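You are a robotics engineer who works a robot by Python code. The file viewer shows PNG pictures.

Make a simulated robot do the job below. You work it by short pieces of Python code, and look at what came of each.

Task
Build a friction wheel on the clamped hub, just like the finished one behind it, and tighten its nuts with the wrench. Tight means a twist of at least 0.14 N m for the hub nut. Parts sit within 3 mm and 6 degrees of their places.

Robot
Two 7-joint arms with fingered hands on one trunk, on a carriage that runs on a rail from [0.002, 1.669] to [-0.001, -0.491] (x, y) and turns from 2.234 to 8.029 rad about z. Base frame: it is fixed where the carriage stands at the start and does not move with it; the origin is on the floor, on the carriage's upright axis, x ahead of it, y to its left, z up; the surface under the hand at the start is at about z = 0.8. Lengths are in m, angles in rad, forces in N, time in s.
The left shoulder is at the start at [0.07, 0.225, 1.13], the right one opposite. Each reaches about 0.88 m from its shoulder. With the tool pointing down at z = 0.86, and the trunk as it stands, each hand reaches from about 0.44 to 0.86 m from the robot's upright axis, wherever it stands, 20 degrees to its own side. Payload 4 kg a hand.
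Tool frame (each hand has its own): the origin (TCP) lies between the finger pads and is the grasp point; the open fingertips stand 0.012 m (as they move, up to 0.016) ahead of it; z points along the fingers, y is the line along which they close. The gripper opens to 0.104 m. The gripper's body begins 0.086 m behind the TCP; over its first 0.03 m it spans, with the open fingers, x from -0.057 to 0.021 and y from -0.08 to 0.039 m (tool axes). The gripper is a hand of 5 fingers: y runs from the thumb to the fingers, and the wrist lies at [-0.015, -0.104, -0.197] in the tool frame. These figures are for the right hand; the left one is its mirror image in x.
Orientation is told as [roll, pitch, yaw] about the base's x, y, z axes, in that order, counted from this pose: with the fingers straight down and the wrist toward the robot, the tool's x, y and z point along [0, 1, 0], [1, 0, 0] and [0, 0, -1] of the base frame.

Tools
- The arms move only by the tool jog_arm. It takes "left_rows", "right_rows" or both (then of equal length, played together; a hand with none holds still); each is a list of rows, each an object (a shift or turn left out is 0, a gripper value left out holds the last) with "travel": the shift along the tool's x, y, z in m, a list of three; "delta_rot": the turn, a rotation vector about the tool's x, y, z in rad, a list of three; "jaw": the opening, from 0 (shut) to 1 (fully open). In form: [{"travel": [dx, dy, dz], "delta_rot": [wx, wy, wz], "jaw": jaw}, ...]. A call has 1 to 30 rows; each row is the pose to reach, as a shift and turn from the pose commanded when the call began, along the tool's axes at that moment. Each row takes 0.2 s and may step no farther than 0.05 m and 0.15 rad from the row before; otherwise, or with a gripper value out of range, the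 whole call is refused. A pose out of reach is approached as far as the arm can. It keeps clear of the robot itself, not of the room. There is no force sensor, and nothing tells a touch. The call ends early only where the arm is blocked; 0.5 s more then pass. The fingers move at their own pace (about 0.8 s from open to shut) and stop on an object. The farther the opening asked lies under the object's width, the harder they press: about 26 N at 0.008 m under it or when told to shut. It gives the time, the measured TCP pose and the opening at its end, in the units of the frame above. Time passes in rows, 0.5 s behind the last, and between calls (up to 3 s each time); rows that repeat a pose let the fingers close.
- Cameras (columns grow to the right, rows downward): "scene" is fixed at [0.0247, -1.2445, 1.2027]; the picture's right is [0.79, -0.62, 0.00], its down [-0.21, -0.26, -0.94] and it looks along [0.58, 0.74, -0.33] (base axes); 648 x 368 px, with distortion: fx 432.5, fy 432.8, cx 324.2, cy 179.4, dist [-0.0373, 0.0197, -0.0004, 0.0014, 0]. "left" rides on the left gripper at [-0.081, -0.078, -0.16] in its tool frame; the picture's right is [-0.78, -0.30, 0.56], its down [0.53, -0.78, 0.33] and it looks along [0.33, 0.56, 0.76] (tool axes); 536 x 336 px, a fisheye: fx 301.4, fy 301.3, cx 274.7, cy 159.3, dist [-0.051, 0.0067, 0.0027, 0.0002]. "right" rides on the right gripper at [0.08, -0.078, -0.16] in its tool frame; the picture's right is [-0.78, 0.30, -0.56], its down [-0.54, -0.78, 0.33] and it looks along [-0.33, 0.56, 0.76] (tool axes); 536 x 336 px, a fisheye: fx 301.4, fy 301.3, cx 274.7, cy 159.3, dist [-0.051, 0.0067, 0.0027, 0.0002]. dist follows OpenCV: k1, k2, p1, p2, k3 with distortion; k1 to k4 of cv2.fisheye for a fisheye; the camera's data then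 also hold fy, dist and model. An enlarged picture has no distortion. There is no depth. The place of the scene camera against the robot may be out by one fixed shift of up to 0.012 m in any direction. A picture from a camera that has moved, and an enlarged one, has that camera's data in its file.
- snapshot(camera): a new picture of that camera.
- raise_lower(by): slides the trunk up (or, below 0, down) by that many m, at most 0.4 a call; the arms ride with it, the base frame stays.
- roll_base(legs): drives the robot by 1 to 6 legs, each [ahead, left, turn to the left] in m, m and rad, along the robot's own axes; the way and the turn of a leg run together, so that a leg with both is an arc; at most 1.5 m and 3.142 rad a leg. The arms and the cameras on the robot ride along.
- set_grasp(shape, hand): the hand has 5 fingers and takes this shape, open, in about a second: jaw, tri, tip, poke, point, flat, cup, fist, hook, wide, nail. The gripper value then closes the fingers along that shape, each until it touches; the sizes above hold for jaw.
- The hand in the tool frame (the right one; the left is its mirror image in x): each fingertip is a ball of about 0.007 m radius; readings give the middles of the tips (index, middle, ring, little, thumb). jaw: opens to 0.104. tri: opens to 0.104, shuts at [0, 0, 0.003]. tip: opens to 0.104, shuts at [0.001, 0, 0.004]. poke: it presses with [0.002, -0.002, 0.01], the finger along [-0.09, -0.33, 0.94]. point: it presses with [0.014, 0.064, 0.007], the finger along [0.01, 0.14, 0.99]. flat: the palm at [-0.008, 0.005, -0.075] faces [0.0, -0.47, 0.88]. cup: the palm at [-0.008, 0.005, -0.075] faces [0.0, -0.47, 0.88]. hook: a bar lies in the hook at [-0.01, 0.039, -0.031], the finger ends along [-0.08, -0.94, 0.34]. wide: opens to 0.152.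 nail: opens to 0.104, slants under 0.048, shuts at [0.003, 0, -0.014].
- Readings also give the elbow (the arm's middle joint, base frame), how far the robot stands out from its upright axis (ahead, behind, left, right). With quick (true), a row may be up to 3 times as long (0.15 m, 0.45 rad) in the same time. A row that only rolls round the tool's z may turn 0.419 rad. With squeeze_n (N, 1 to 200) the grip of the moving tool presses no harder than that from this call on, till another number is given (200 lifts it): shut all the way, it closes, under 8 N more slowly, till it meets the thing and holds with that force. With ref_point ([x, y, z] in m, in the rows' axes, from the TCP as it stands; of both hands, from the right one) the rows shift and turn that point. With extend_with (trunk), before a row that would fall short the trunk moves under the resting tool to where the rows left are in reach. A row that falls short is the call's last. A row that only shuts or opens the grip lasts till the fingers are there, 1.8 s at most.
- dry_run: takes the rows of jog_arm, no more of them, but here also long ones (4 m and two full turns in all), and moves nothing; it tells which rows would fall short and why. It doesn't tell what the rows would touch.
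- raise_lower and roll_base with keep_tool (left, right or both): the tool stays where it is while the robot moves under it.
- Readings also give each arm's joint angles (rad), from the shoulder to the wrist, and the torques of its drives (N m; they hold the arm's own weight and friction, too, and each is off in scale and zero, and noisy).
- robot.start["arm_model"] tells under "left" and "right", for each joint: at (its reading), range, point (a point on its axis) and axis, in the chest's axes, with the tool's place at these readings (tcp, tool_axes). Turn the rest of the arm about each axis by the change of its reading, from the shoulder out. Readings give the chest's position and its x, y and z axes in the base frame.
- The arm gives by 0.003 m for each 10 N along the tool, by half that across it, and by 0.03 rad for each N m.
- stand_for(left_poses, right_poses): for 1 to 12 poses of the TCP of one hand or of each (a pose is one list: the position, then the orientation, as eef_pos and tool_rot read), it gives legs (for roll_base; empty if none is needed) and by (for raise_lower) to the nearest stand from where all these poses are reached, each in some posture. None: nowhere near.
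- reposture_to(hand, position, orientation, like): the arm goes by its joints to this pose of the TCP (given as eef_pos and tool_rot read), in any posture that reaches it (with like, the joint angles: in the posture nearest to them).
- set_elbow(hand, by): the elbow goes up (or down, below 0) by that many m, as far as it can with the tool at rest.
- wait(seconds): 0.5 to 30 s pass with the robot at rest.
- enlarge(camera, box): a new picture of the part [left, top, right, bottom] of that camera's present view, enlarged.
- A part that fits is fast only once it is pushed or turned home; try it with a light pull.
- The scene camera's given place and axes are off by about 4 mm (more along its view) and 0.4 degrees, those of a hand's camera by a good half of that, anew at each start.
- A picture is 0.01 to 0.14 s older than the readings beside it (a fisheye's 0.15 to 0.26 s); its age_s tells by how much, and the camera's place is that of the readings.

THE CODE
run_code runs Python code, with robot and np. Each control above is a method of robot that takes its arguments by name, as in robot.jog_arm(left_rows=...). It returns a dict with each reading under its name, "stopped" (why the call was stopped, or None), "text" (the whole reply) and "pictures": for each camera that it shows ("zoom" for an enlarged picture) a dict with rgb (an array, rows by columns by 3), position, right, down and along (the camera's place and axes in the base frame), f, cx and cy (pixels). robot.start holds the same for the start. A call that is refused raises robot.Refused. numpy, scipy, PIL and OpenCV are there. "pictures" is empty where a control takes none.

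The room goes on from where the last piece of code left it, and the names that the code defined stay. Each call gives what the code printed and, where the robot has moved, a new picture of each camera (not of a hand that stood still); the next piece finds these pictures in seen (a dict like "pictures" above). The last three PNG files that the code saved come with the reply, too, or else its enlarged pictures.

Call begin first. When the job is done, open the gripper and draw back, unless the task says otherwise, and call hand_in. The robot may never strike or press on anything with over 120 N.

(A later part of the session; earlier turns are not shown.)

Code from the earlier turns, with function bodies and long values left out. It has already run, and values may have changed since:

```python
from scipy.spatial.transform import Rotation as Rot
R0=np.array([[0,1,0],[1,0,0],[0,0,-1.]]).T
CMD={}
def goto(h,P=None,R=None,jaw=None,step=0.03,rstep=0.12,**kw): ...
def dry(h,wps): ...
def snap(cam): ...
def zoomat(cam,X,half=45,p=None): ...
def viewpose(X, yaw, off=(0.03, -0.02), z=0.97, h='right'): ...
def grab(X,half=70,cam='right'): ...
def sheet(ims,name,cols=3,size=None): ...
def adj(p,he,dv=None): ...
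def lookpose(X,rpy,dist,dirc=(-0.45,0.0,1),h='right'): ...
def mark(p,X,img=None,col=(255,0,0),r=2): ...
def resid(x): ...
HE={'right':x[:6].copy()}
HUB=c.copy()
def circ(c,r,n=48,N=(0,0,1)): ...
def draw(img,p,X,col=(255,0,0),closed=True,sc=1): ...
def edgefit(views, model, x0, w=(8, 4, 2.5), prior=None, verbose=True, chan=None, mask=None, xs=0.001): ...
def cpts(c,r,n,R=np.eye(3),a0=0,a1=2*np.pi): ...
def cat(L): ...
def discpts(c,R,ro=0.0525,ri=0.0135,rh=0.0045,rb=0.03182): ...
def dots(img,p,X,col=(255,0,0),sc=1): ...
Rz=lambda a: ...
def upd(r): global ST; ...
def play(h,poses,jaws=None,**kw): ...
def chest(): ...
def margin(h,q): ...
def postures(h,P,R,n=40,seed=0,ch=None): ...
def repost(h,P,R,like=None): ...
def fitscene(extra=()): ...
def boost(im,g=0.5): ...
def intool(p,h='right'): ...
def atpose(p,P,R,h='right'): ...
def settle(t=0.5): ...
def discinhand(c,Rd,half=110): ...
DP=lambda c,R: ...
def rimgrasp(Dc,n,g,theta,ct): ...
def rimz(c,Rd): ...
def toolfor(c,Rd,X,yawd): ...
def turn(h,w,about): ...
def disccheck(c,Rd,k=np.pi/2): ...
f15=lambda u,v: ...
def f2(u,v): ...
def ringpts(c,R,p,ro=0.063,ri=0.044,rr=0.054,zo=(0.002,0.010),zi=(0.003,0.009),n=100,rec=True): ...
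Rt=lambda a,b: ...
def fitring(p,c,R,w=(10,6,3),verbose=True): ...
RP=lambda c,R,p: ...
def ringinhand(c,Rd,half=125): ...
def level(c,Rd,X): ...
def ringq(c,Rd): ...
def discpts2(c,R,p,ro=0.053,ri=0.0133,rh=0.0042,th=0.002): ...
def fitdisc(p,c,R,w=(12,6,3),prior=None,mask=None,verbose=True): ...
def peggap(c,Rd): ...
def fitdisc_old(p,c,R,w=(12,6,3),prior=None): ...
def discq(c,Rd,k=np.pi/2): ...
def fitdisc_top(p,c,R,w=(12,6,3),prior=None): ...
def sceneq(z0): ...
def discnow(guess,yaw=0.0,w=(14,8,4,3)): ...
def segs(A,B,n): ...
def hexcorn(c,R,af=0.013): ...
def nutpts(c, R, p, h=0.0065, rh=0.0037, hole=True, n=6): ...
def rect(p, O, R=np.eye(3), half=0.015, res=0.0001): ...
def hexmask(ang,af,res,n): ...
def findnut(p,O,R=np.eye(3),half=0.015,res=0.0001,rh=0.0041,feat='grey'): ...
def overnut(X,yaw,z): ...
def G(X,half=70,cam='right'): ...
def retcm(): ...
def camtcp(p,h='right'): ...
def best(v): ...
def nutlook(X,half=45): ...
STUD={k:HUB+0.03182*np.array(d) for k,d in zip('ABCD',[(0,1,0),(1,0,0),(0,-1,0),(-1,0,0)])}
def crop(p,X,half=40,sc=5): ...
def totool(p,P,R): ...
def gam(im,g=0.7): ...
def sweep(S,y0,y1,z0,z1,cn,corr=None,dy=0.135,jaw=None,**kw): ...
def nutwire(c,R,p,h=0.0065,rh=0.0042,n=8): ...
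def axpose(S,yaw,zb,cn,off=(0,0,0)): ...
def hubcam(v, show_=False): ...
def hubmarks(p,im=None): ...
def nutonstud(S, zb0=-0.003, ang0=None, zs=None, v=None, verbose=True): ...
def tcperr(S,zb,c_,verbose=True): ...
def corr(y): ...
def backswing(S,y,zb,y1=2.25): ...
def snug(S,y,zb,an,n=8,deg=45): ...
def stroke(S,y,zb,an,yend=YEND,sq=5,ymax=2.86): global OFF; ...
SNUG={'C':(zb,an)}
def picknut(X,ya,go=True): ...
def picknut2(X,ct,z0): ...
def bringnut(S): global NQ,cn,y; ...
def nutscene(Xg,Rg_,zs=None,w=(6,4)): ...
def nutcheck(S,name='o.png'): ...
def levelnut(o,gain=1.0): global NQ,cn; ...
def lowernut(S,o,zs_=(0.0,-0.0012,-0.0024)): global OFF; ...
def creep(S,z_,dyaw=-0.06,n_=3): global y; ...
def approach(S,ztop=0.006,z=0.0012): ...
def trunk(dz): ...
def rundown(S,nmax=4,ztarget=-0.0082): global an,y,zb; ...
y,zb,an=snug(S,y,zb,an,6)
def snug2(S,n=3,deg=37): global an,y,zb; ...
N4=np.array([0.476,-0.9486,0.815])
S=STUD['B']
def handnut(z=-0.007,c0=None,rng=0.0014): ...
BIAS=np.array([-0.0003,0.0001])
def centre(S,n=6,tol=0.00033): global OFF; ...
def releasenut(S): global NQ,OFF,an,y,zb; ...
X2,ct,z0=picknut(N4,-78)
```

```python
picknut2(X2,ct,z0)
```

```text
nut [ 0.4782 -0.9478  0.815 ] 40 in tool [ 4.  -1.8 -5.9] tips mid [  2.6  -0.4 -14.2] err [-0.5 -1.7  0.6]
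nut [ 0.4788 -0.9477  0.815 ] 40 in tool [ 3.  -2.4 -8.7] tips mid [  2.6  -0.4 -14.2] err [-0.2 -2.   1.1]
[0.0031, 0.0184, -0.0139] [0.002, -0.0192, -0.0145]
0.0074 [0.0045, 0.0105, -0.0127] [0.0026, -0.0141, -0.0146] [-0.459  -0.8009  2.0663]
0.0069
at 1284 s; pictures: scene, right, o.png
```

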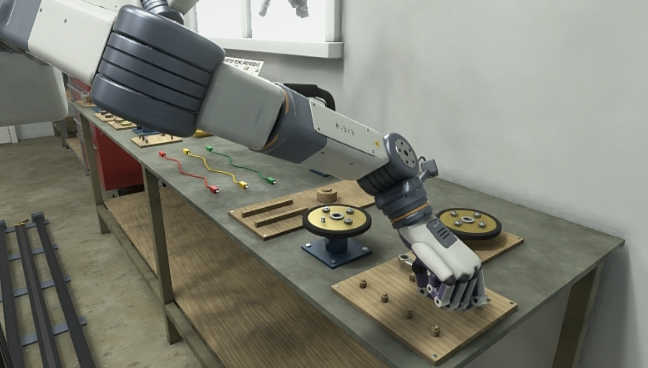

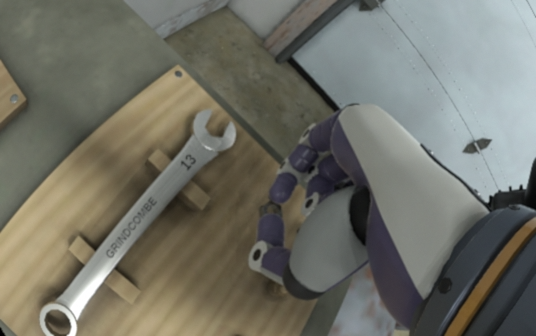

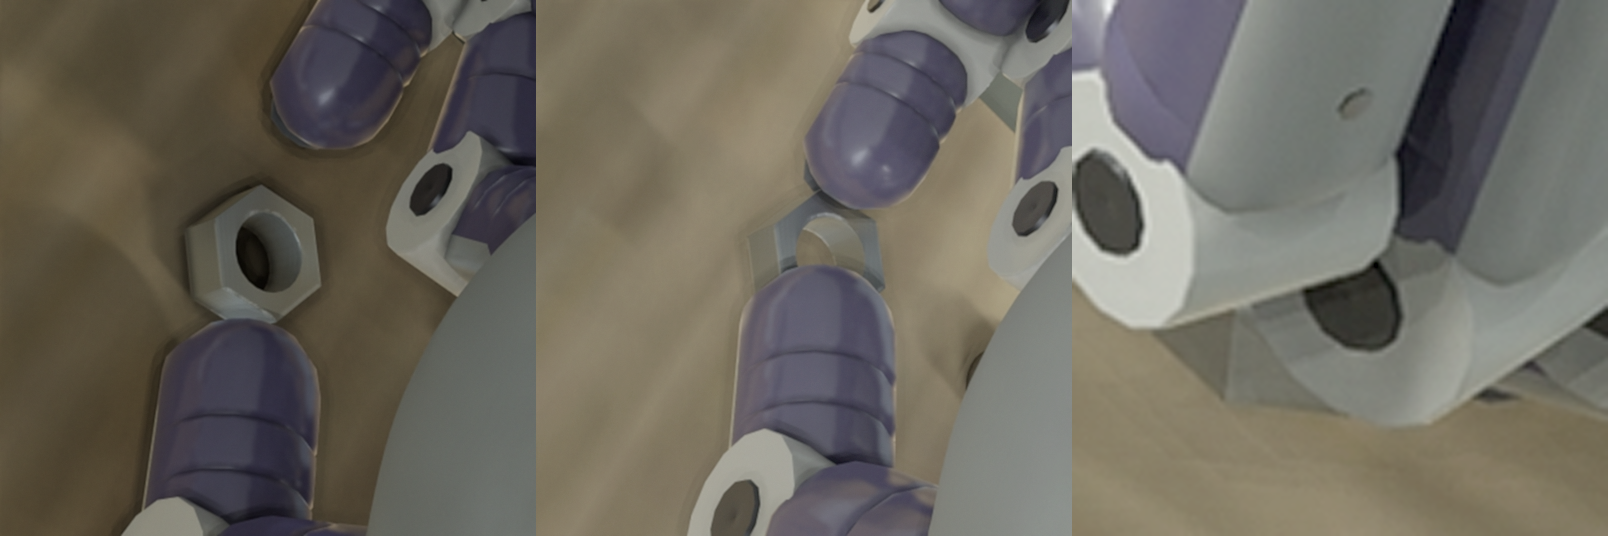

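```python
S=STUD['D']; OFF=np.array([0.0,-0.0007,-0.0007]); cn=np.array([0.0035,-0.0026,-0.0073]); c2,ax=bringnut(S)
v=G(HUB,110); vh=hubcam(v); P,R=best(v); Xg=P+R@cn
res=[]
for a in (-0.2,-0.1,0,0.1):
    Rg=R@Rot.from_rotvec([0,a,0]).as_matrix()@R0.T
    p,Xs,Rs,pts=nutscene(Xg,Rg,w=(8,6,4))
    print(a,((Xs-S)*1000).round(1),(R.T@Rs[:,2]).round(3)); res.append(dots(gam(p['rgb']),p,pts))
sheet(res,'o2.png',5)
```

```text
cn [ 0.002  -0.0021 -0.007 ]
cn by tri [ 0.0026 -0.0031 -0.0066] [0.0003, 0.0003] z by readings -0.00556738653989615 axis in tool [ 0.1736  0.0257 -0.9845]
-0.2 [-0.5 -3.1 19.5] [ 0.172  0.027 -0.985]
-0.1 [-0.5 -3.1 19.5] [ 0.171  0.027 -0.985]
0 [-0.5 -3.1 19.5] [ 0.171  0.027 -0.985]
0.1 [-0.5 -3.1 19.5] [ 0.172  0.025 -0.985]
at 1296 s; pictures: scene, right, o.png, o2.png
```

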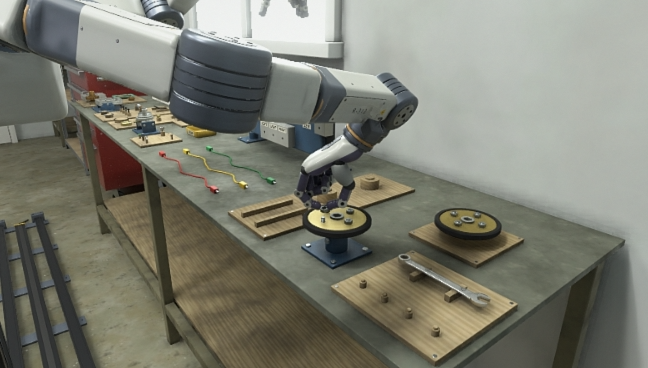

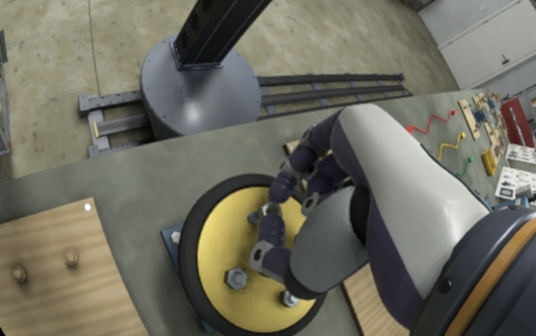

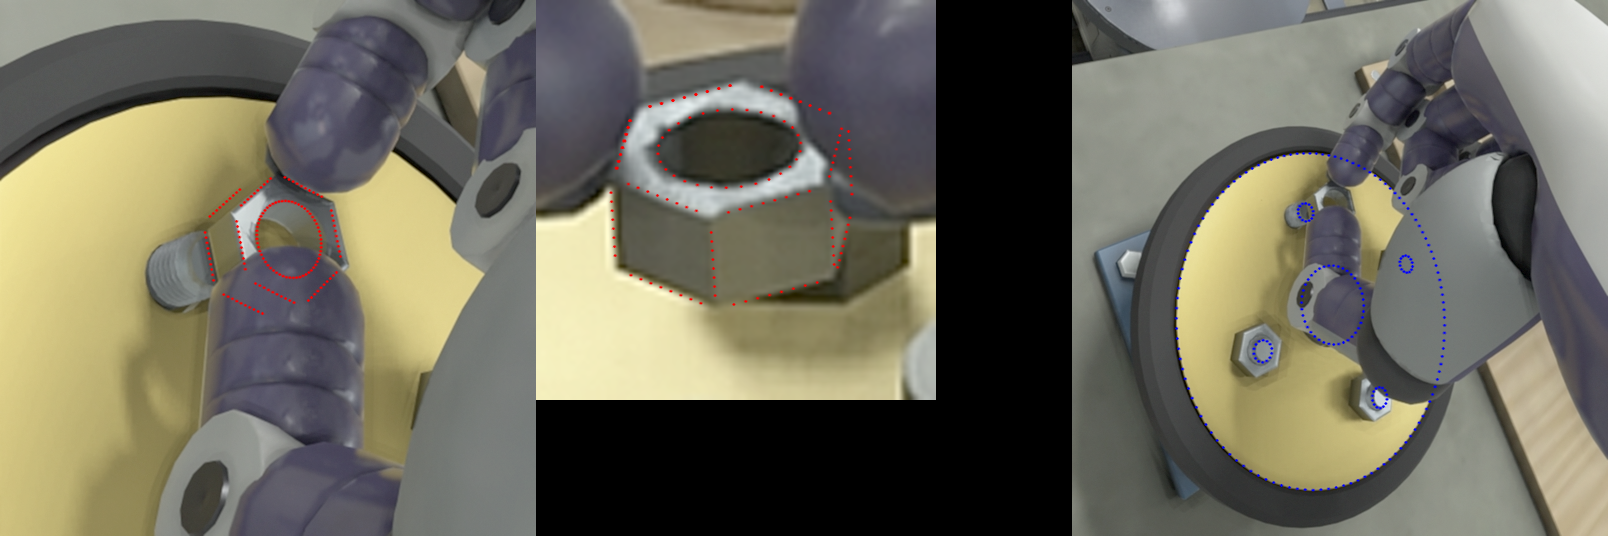

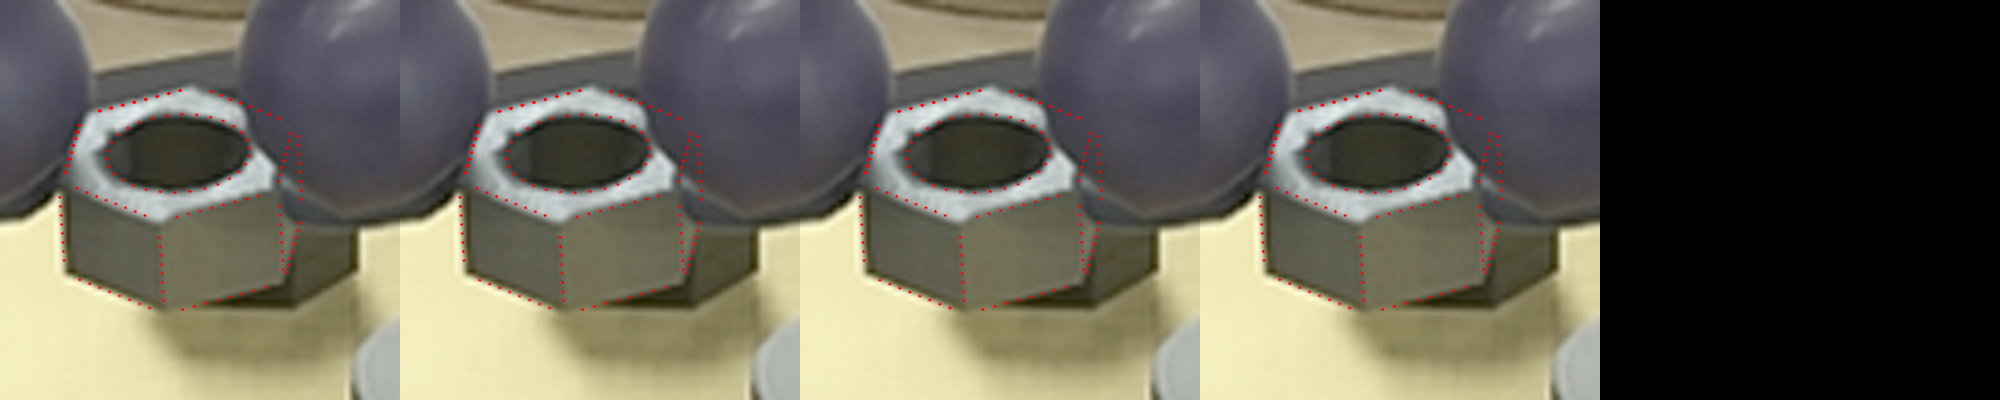

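```python
NQ=Rot.from_rotvec([-0.025,0.17,0]).as_matrix(); cn=np.array([0.0029,-0.0028,-0.0068]); y=2.2
goto('right',*axpose(S,y,0.010,cn,OFF),step=0.003,rstep=0.05); settle()
goto('right',*axpose(S,y,0.004,cn,OFF),step=0.002); settle(); o=nutcheck(S)
zs=adj(zoomat('scene',HUB+[0,0,0.01],80),HE['scene']); sheet([gam(zs['rgb'])],'o2.png',1)
```

```text
hand [ 2.5 -2.8 -6.8] read [ 0.5 -2.3  4.5] cam [1.3 0.  4.6] scene [ 0.8 -1.1  4.6] both [1.4 0.  4.2] [0.0003, 0.0003] axis [ 0.017 -0.004  1.   ] bottom [1.3 0.1 4.2] open 0.006
at 1299 s; pictures: scene, right, o.png, o2.png
```

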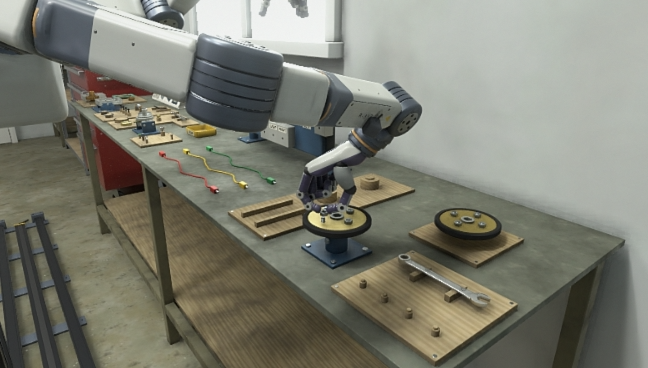

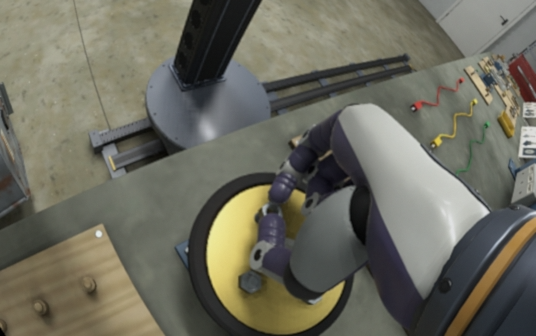

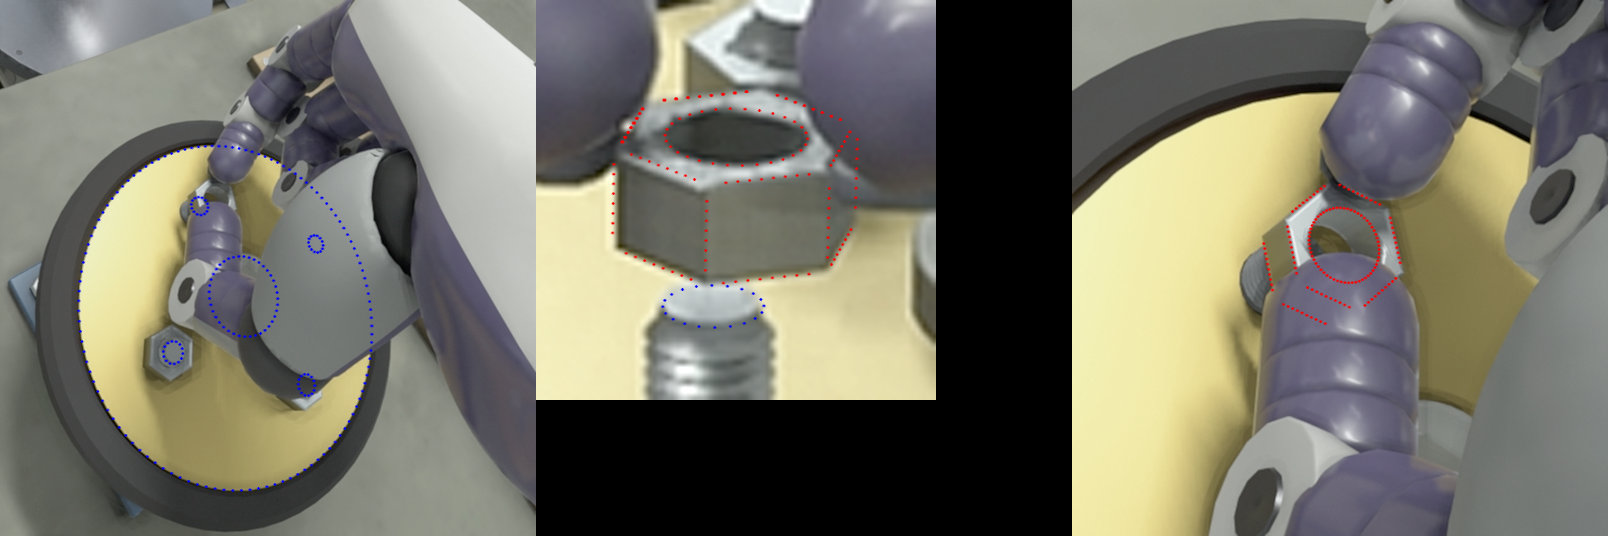

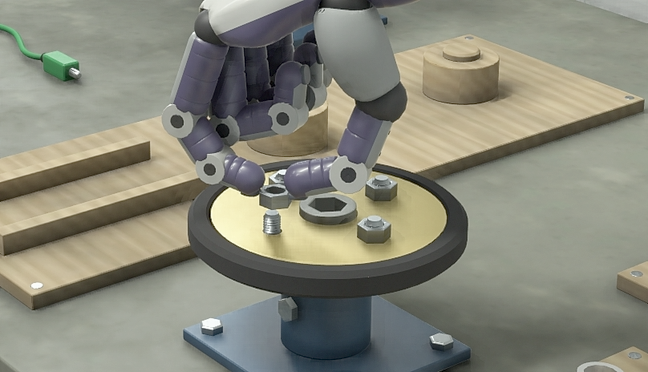

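```python
OFF=OFF-np.r_[o[0][:2]-BIAS,0]*0.8
o=centre(S,10,tol=0.0004)
```

```text
hand [ 2.5 -2.8 -6.8] read [-0.2 -2.3  1.5] cam [-0.   0.   1.3] scene [-0.5 -0.9  1.3] both [0.1 0.1 0.9] [0.0002, 0.0002] axis [ 0.031 -0.005  1.   ] bottom [-0.1  0.1  0.9] open 0.006
OFF [-1.28 -0.66 -0.7 ] e [0.16 0.02]
centred
at 1302 s; pictures: scene, right, o.png
```

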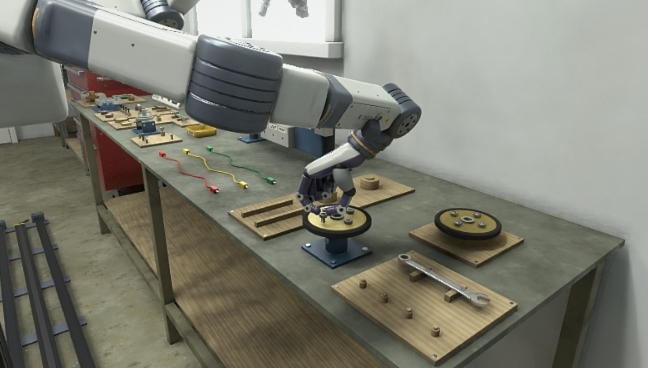

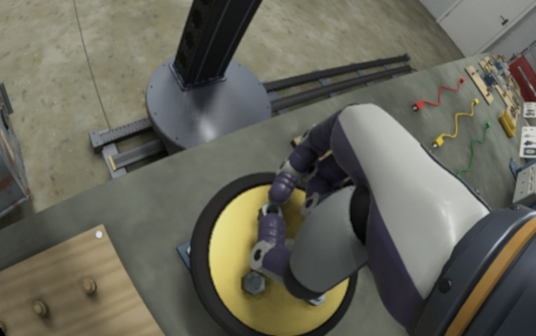

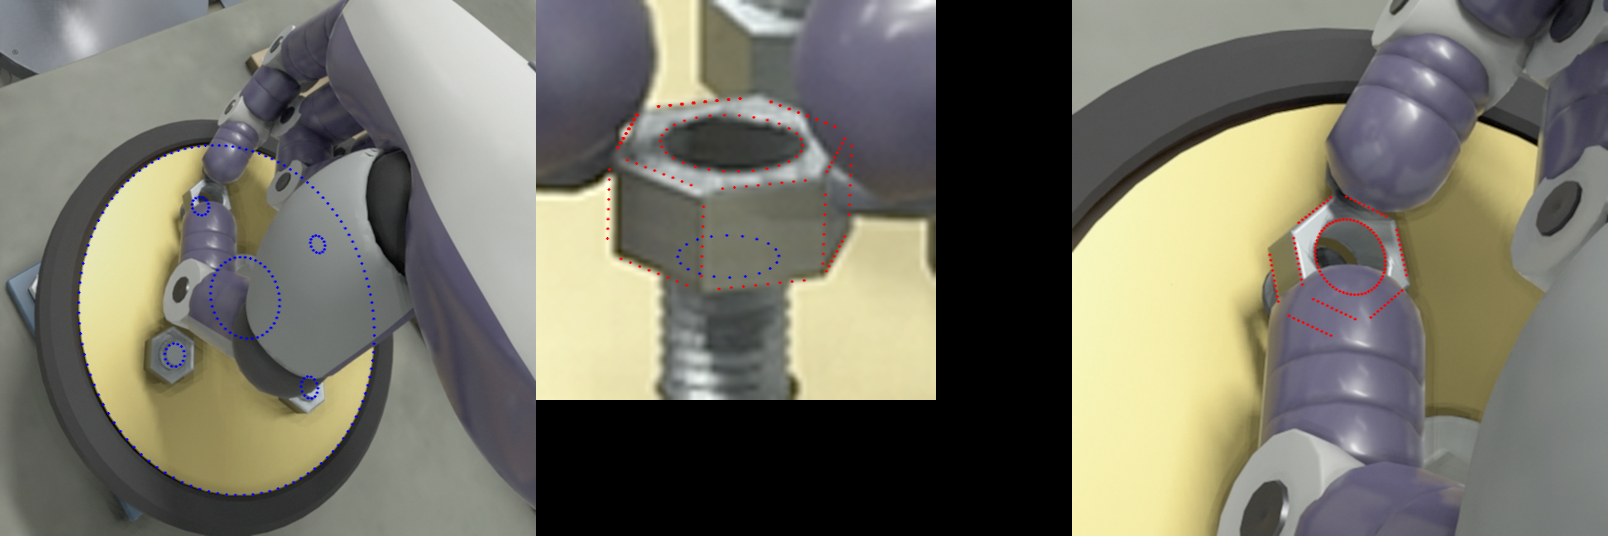

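```python
r=trunk(-0.002); settle(); o=nutcheck(S,'o1.png')
if o[0][2]<-0.0006 and np.hypot(*o[1][:2])<0.08:
    r=trunk(max(-0.0016,-0.0024-o[0][2])); settle(); o=nutcheck(S)
```

```text
hand [ 2.4 -2.8 -6.8] read [-0.1 -1.5 -1. ] cam [-0.   0.2 -0.7] scene [-0.2 -0.6 -1. ] both [ 0.1  0.3 -1.3] [0.0003, 0.0003] axis [ 0.019 -0.014  1.   ] bottom [ 0.   0.4 -1.3] open 0.006
hand [ 2.6 -2.8 -6.8] read [-1.4 -1.4 -1.8] cam [-0.3  0.2 -1.8] scene [-0.9 -0.8 -2.2] both [-0.2  0.5 -2.8] [0.0003, 0.0003] axis [ 0.017 -0.021  1.   ] bottom [-0.3  0.6 -2.8] open 0.0059
at 1304 s; pictures: scene, right, left, o1.png, o.png
```

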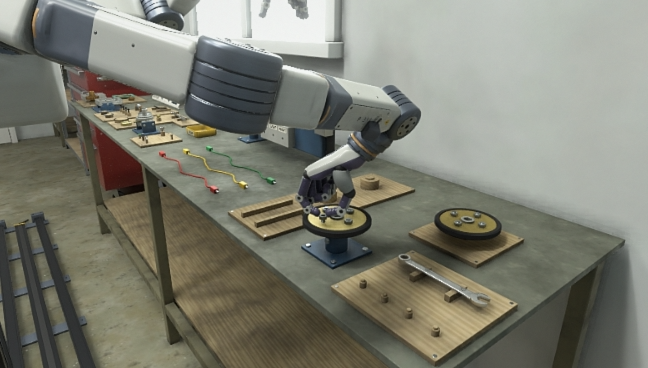

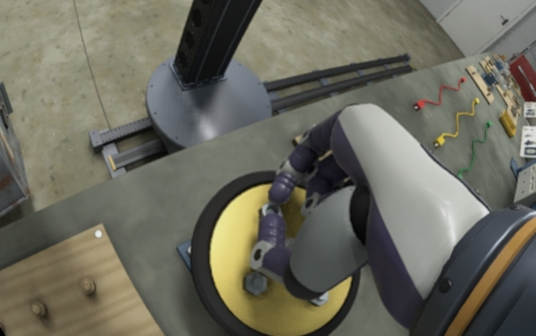

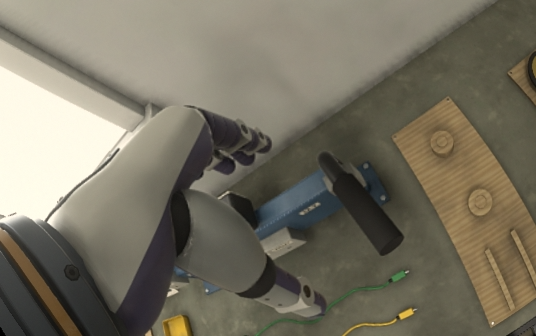

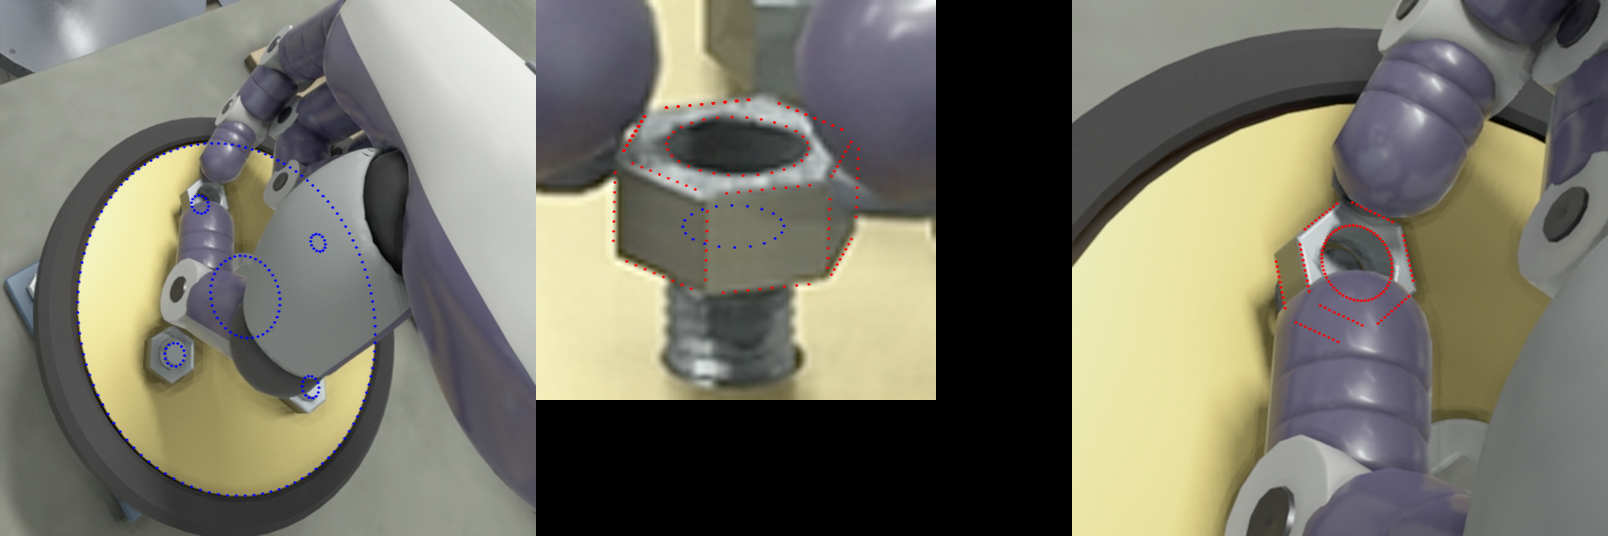

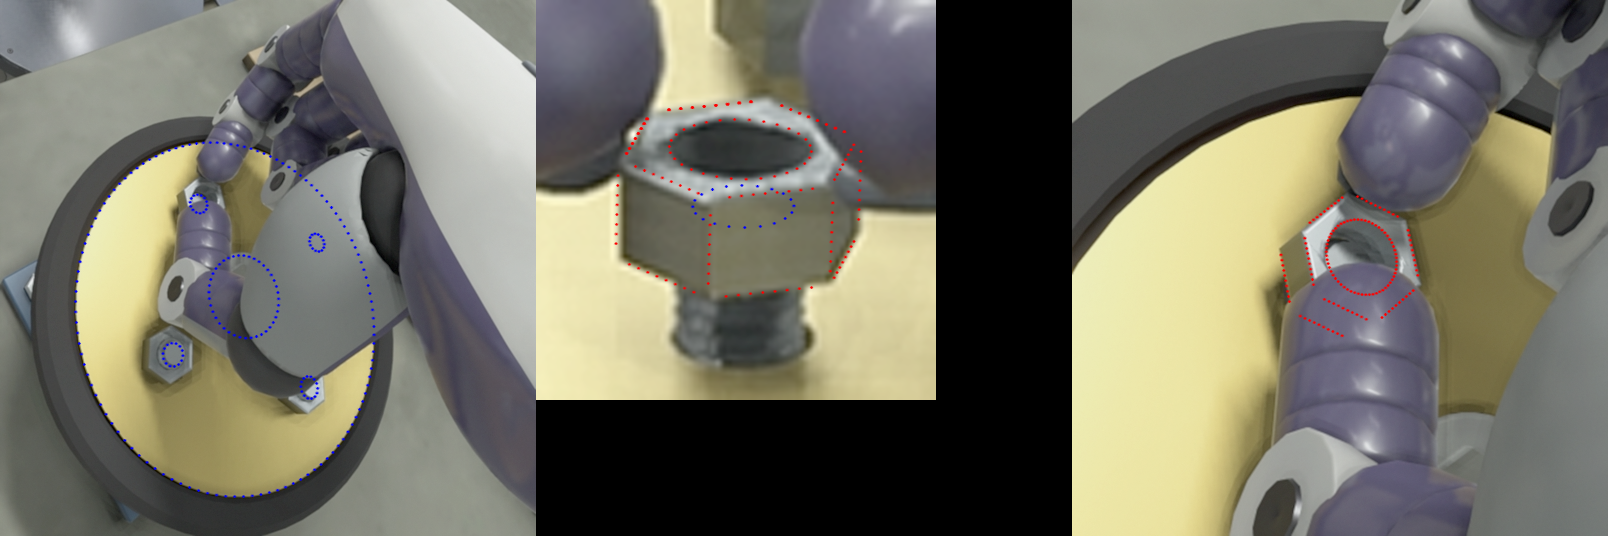

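```python
cs=np.array([0.003,-0.0022,-0.0082])
im=releasenut(S)
if -0.0033<zb<-0.002: rundown(S,4)
```

```text
nut bottom -2.85 mm, angle 7.6, lateral -0.07, score 2.68
stroke 214 deg, e0 [ 1.5 -0.   0.8] e1 [-1.1 -0.9  0.6] open 0.0082 0.0069 expect angle 34.1 z -3.59 elbow [0.2047, -0.8118, 1.1168] OFF [-0.2 -1.  -0.9]
nut bottom -3.38 mm, angle 39.1, lateral -0.23, score 2.55
stroke 245 deg, e0 [-1.6 -0.1 -0.4] e1 [ 0.7 -1.   1.8] open 0.0075 0.0064 expect angle 34.1 z -4.23 elbow [0.202, -0.8107, 1.1147] OFF [ 0.6 -0.9 -0.7]
nut bottom -4.37 mm, angle 43.3, lateral -0.04, score 2.54
stroke 249 deg, e0 [-0.4 -0.4  1.1] e1 [-0.5 -0.9  0.7] open 0.0071 0.007 expect angle 34.1 z -5.24 elbow [0.197, -0.806, 1.1048] OFF [ 0.8 -0.7 -1.2]
nut bottom -5.27 mm, angle 42.5, lateral -0.04, score 2.52
stroke 248 deg, e0 [ 0.1  0.5 -0.2] e1 [-0.1 -1.1  0.6] open 0.0071 0.0071 expect angle 34.1 z -6.13 elbow [0.1969, -0.8084, 1.1065] OFF [ 0.8 -0.7 -1.2]
nut bottom -6.22 mm, angle 40.5, lateral -0.18, score 2.57
at 1397 s; pictures: scene, right, o.png
```

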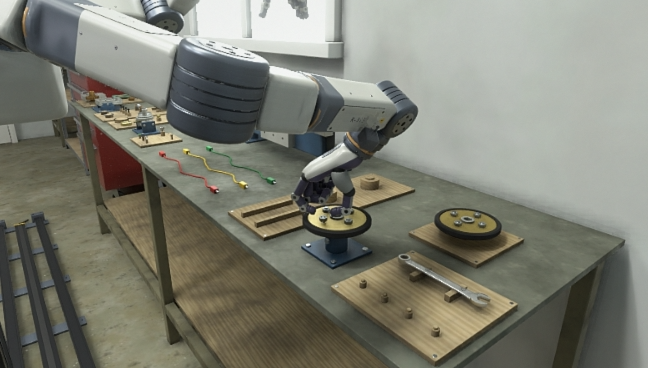

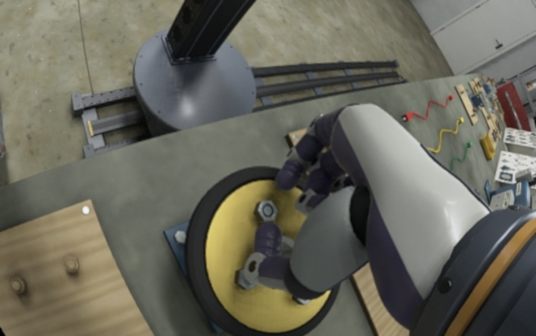

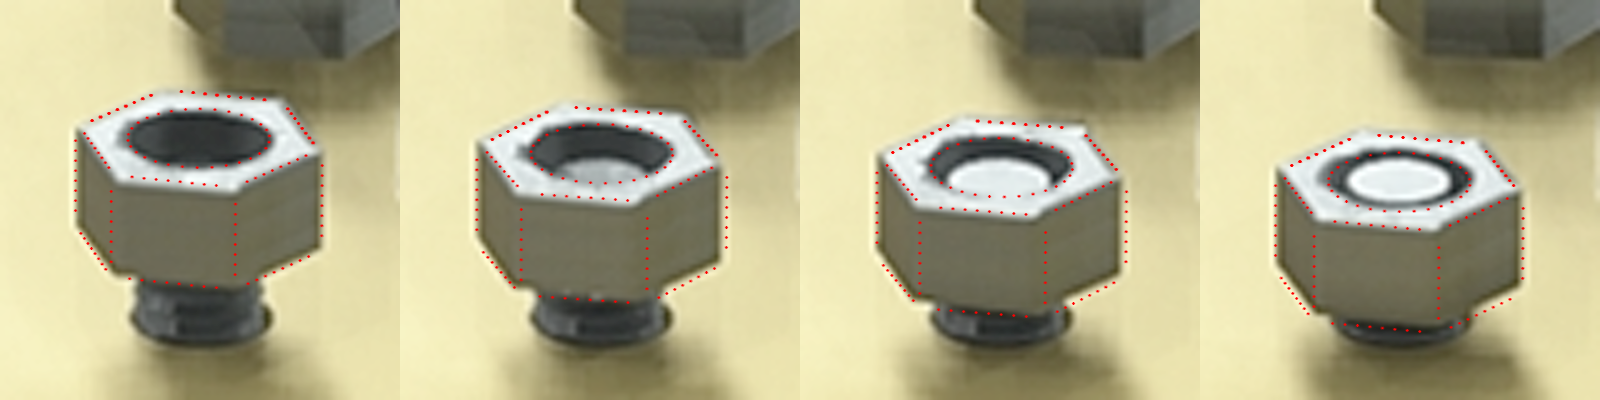

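```python
cs=np.array([0.003,-0.0022,-0.0072]); ims=[]
for z_ in (-0.0058,-0.00663,-0.00746):
    y,zb=stroke(S,y,z_,an); ze=zb; y=backswing(S,y,zb); zb,an,im=nutonstud(S); ims.append(im)
    if abs(zb-ze)>0.0007: print('unexpected'); break
sheet(ims,'o1.png',4)
if abs(zb-ze)<=0.0007:
    zb=ze; snug2(S,8,deg=44)
```

```text
stroke 246 deg, e0 [ 0.4  0.6 -0.1] e1 [ 0.1 -0.4 -0.1] open 0.0074 0.0073 expect angle 34.1 z -6.66 elbow [0.1987, -0.8054, 1.1045] OFF [ 0.8 -0.7 -1.2]
nut bottom -7.03 mm, angle 40.4, lateral -0.20, score 2.52
stroke 246 deg, e0 [-0.2  0.   0.6] e1 [ 0.4 -0.1 -1. ] open 0.0072 0.0072 expect angle 34.1 z -7.49 elbow [0.2003, -0.8039, 1.0995] OFF [ 0.8 -0.7 -1.2]
nut bottom -7.91 mm, angle 38.8, lateral -0.23, score 2.38
stroke 245 deg, e0 [ 0.2  0.  -1. ] e1 [ 1.5 -3.7  0.9] open 0.0096 0.0 expect angle 34.1 z -8.31 elbow [0.1944, -0.8067, 1.1047] OFF [ 0.7 -0.7 -0.7]
nut bottom -8.44 mm, angle 12.3, lateral -0.16, score 2.36
stroke 44 deg, e0 [ 1.8 -0.2  1.7] e1 [1.5 1.2 1.1] open 0.0061 0.0049 expect angle 28.3 z -8.46 elbow [0.1644, -0.8336, 1.1496] OFF [-0.2 -0.6 -1.6]
nut bottom -8.12 mm, angle 21.7, lateral -0.05, score 2.38
turned -9.5
at 1479 s; pictures: scene, o1.png, o.png
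```

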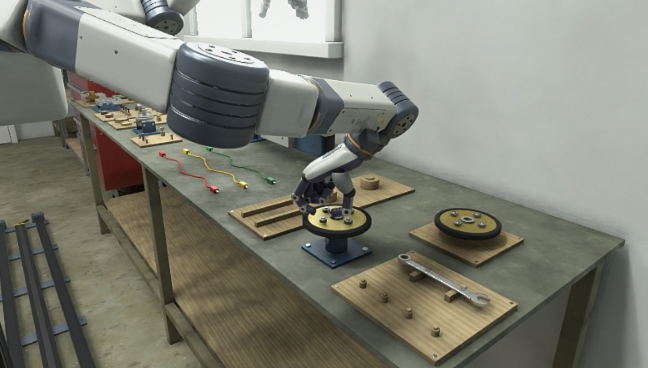

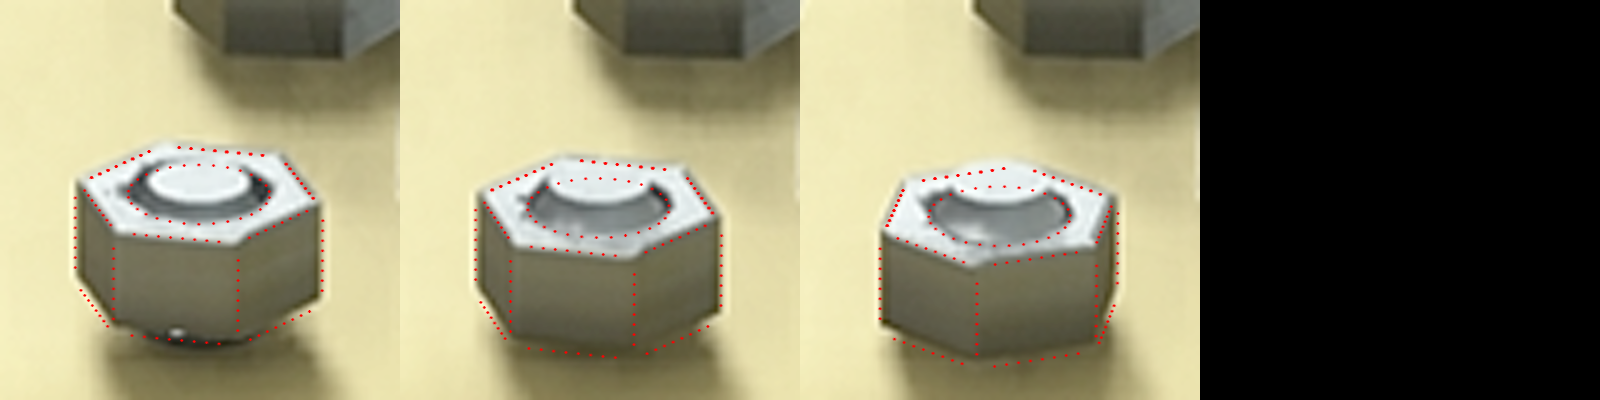

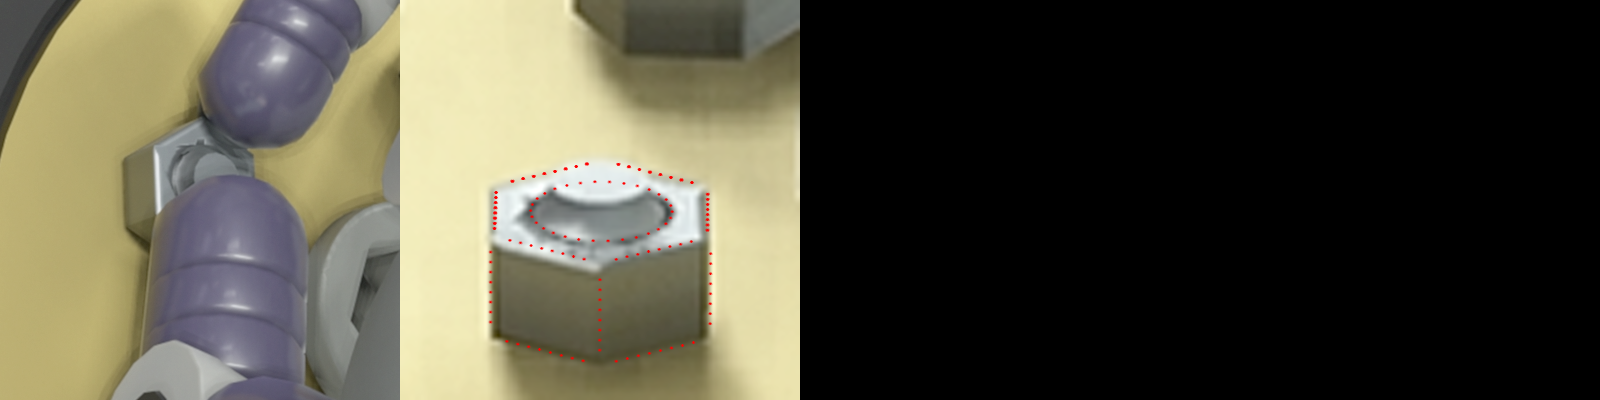

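```python
cs=np.array([0.003,-0.0022,-0.008])
def snug2(S,n=3,deg=37):
    global y,zb,an
    ims=[]
    for k in range(n):
        a0=an; y,_=stroke(S,y,-0.0086,an,yend=lambda y1:y1-np.radians(deg)); ims.append(gam(G(S,45)['rgb'])[68:468,68:468])
        y=backswing(S,y,-0.0086); zb,an,im=nutonstud(S); ims.append(im)
        d=(np.degrees(a0-an)+6)%60-6; print('turned %.1f'%d)
        if d<12: break
    sheet(ims[-8:],'o.png',4)
snug2(S,8,deg=42)
```

```text
stroke 42 deg, e0 [ 1.  -0.2 -0.7] e1 [0.6 0.4 0.1] open 0.0089 0.0078 expect angle 39.7 z -8.75 elbow [0.1822, -0.8244, 1.1379] OFF [-0.7 -0.5 -1.3]
nut bottom -8.23 mm, angle 41.1, lateral -0.18, score 2.32
turned 40.6
stroke 42 deg, e0 [-0.8  1.4 -0.2] e1 [0.1 0.3 0.2] open 0.0082 0.0079 expect angle 59.1 z -8.75 elbow [0.2116, -0.8123, 1.1289] OFF [-0.3 -1.2 -1.1]
nut bottom -8.43 mm, angle 58.8, lateral -0.12, score 2.29
turned 42.3
stroke 42 deg, e0 [ 1.  -0.8  0.2] e1 [0.6 0.1 0.6] open 0.0084 0.0083 expect angle 16.8 z -8.75 elbow [0.1473, -0.8418, 1.1602] OFF [-0.8 -0.8 -1.3]
nut bottom -8.60 mm, angle 16.2, lateral -0.02, score 2.38
turned 42.6
stroke 42 deg, e0 [-1.   0.3  0.2] e1 [ 1.1  1.  -0.1] open 0.0089 0.0089 expect angle 34.2 z -8.75 elbow [0.1714, -0.8299, 1.1427] OFF [-0.3 -0.9 -1.3]
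nut bottom -8.71 mm, angle 33.9, lateral -0.18, score 2.30
turned 42.3
stroke 42 deg, e0 [-1.1  0.2 -0. ] e1 [-0.5  0.4  0.3] open 0.0067 0.0062 expect angle 51.9 z -8.75 elbow [0.1984, -0.8158, 1.1313] OFF [ 0.3 -1.  -1.3]
nut bottom -8.70 mm, angle 58.2, lateral -0.25, score 2.26
turned 35.7
stroke 42 deg, e0 [ 0.5 -1.1 -0.4] e1 [ 2.3 -0.6  0.3] open 0.0082 0.0088 expect angle 16.2 z -8.75 elbow [0.1478, -0.8387, 1.1574] OFF [ 0.  -0.5 -1.1]
nut bottom -8.73 mm, angle 50.9, lateral -0.21, score 2.24
turned 7.3
at 1549 s; pictures: scene, o.png
```

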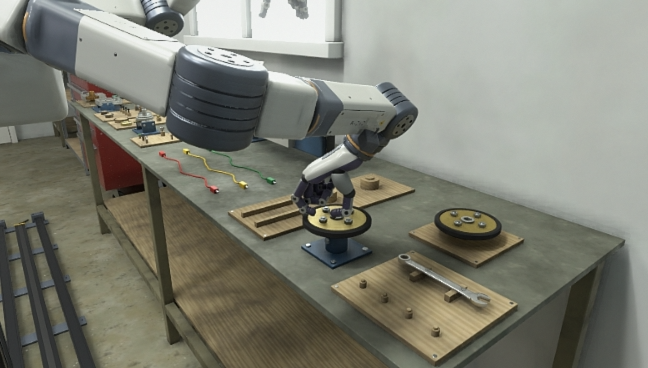

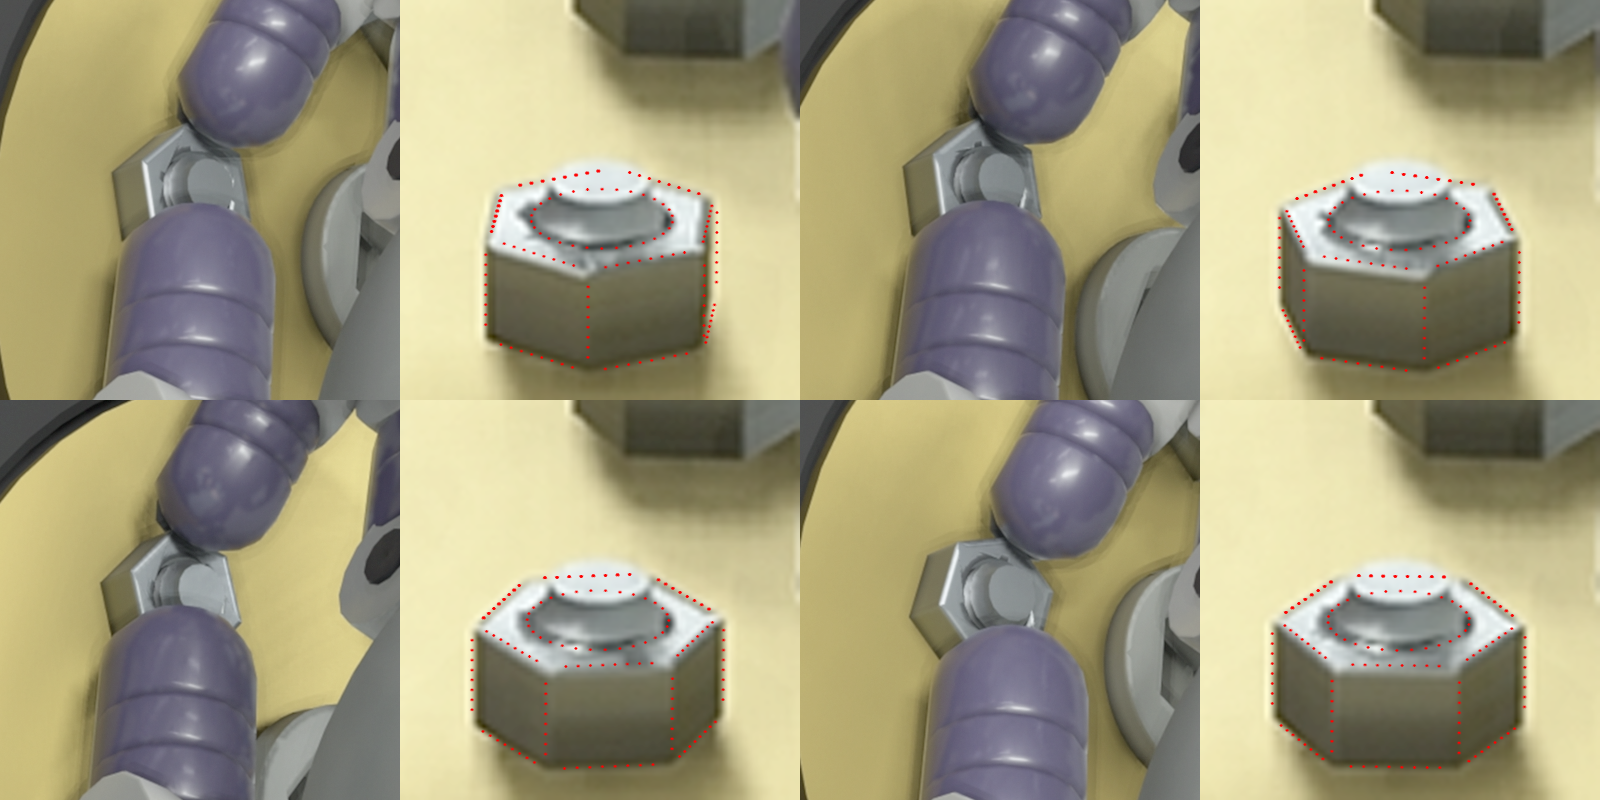

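```python
SNUG['D']=(zb,an)
goto('right',CMD['right'][0]+[0,0,0.02],step=0.01)
goto('right',np.r_[CMD['right'][0][:2],0.94],step=0.015)
goto('right',np.array([0.50,-0.80,0.94]),[0,0,0.0]); settle()
ims=[]
for k in 'ABCD':
    print(k,end=' '); z_,a_,im=nutonstud(STUD[k]); ims.append(im)
sheet(ims,'o.png',4)
```

```text
A nut bottom -8.95 mm, angle 49.2, lateral -0.14, score 2.29
B nut bottom -8.78 mm, angle 53.9, lateral -0.03, score 2.19
C nut bottom -8.84 mm, angle 54.7, lateral -0.04, score 2.18
D nut bottom -8.75 mm, angle 49.7, lateral -0.17, score 2.24
at 1556 s; pictures: scene, right, o.png
```

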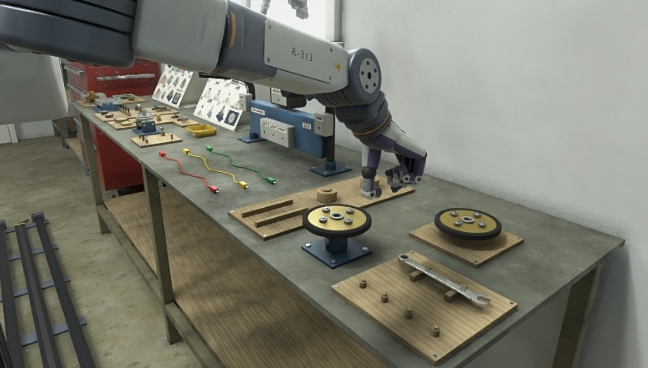

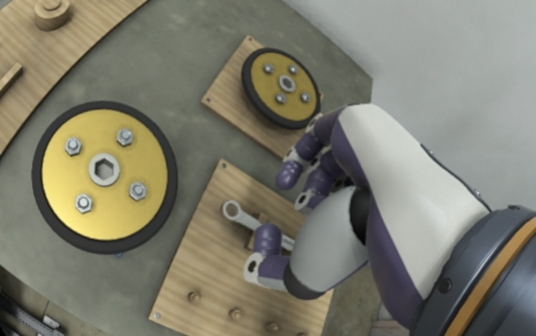

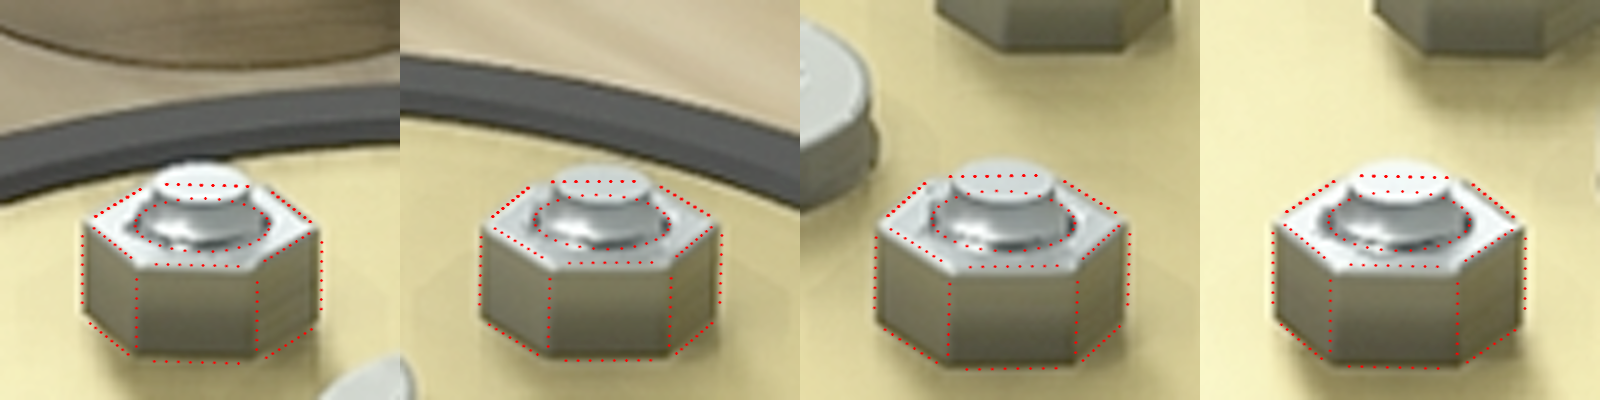

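```python
WR=np.array([0.531,-0.812,0.821]); WO=np.array([0.531,-0.968,0.821]); VW=[]
plan=[(WR,0.0,(0.02,-0.03),0.885),((WR+WO)/2,0.0,(0.025,-0.03),0.885),(WO,-0.5,(0.04,-0.06),0.875)]
wps=[viewpose(X,ya,off,z) for X,ya,off,z in plan]; print([w[0].round(3) for w in wps]); print(dry('right',wps).split('\n')[0])
```

```text
[array([ 0.589, -0.862,  0.885]), array([ 0.584, -0.94 ,  0.885]), array([ 0.555, -1.004,  0.875])]
every row is in reach
at 1556 s; pictures: scene
```

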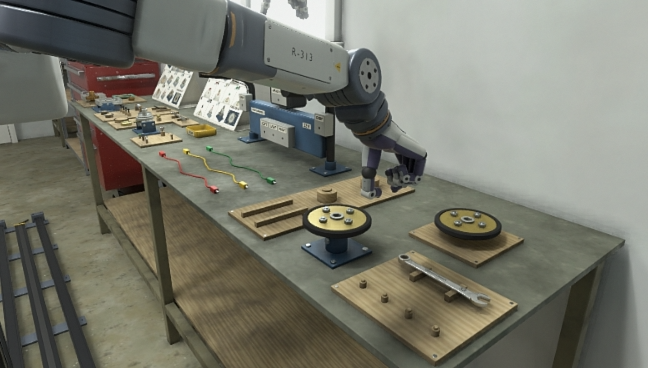

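```python
for (P,R),(X,_,_,_) in zip(wps,plan):
    goto('right',P,R,step=0.02); settle(); VW.append([G(WR,40),G(WO,40),G((WR+WO)/2,140)])
sheet([gam(VW[0][0]['rgb']),gam(VW[1][0]['rgb']),gam(VW[1][2]['rgb']),gam(VW[1][1]['rgb']),gam(VW[2][1]['rgb']),gam(VW[2][2]['rgb'])],'o.png',3)
z1=adj(zoomat('scene',WR+[0,-0.02,0],54),HE['scene']); z2=adj(zoomat('scene',WO+[0,0.03,0],54),HE['scene']); sheet([gam(z1['rgb']),gam(z2['rgb'])],'o2.png',2)
```

```text
at 1562 s; pictures: scene, right, o.png, o2.png
```

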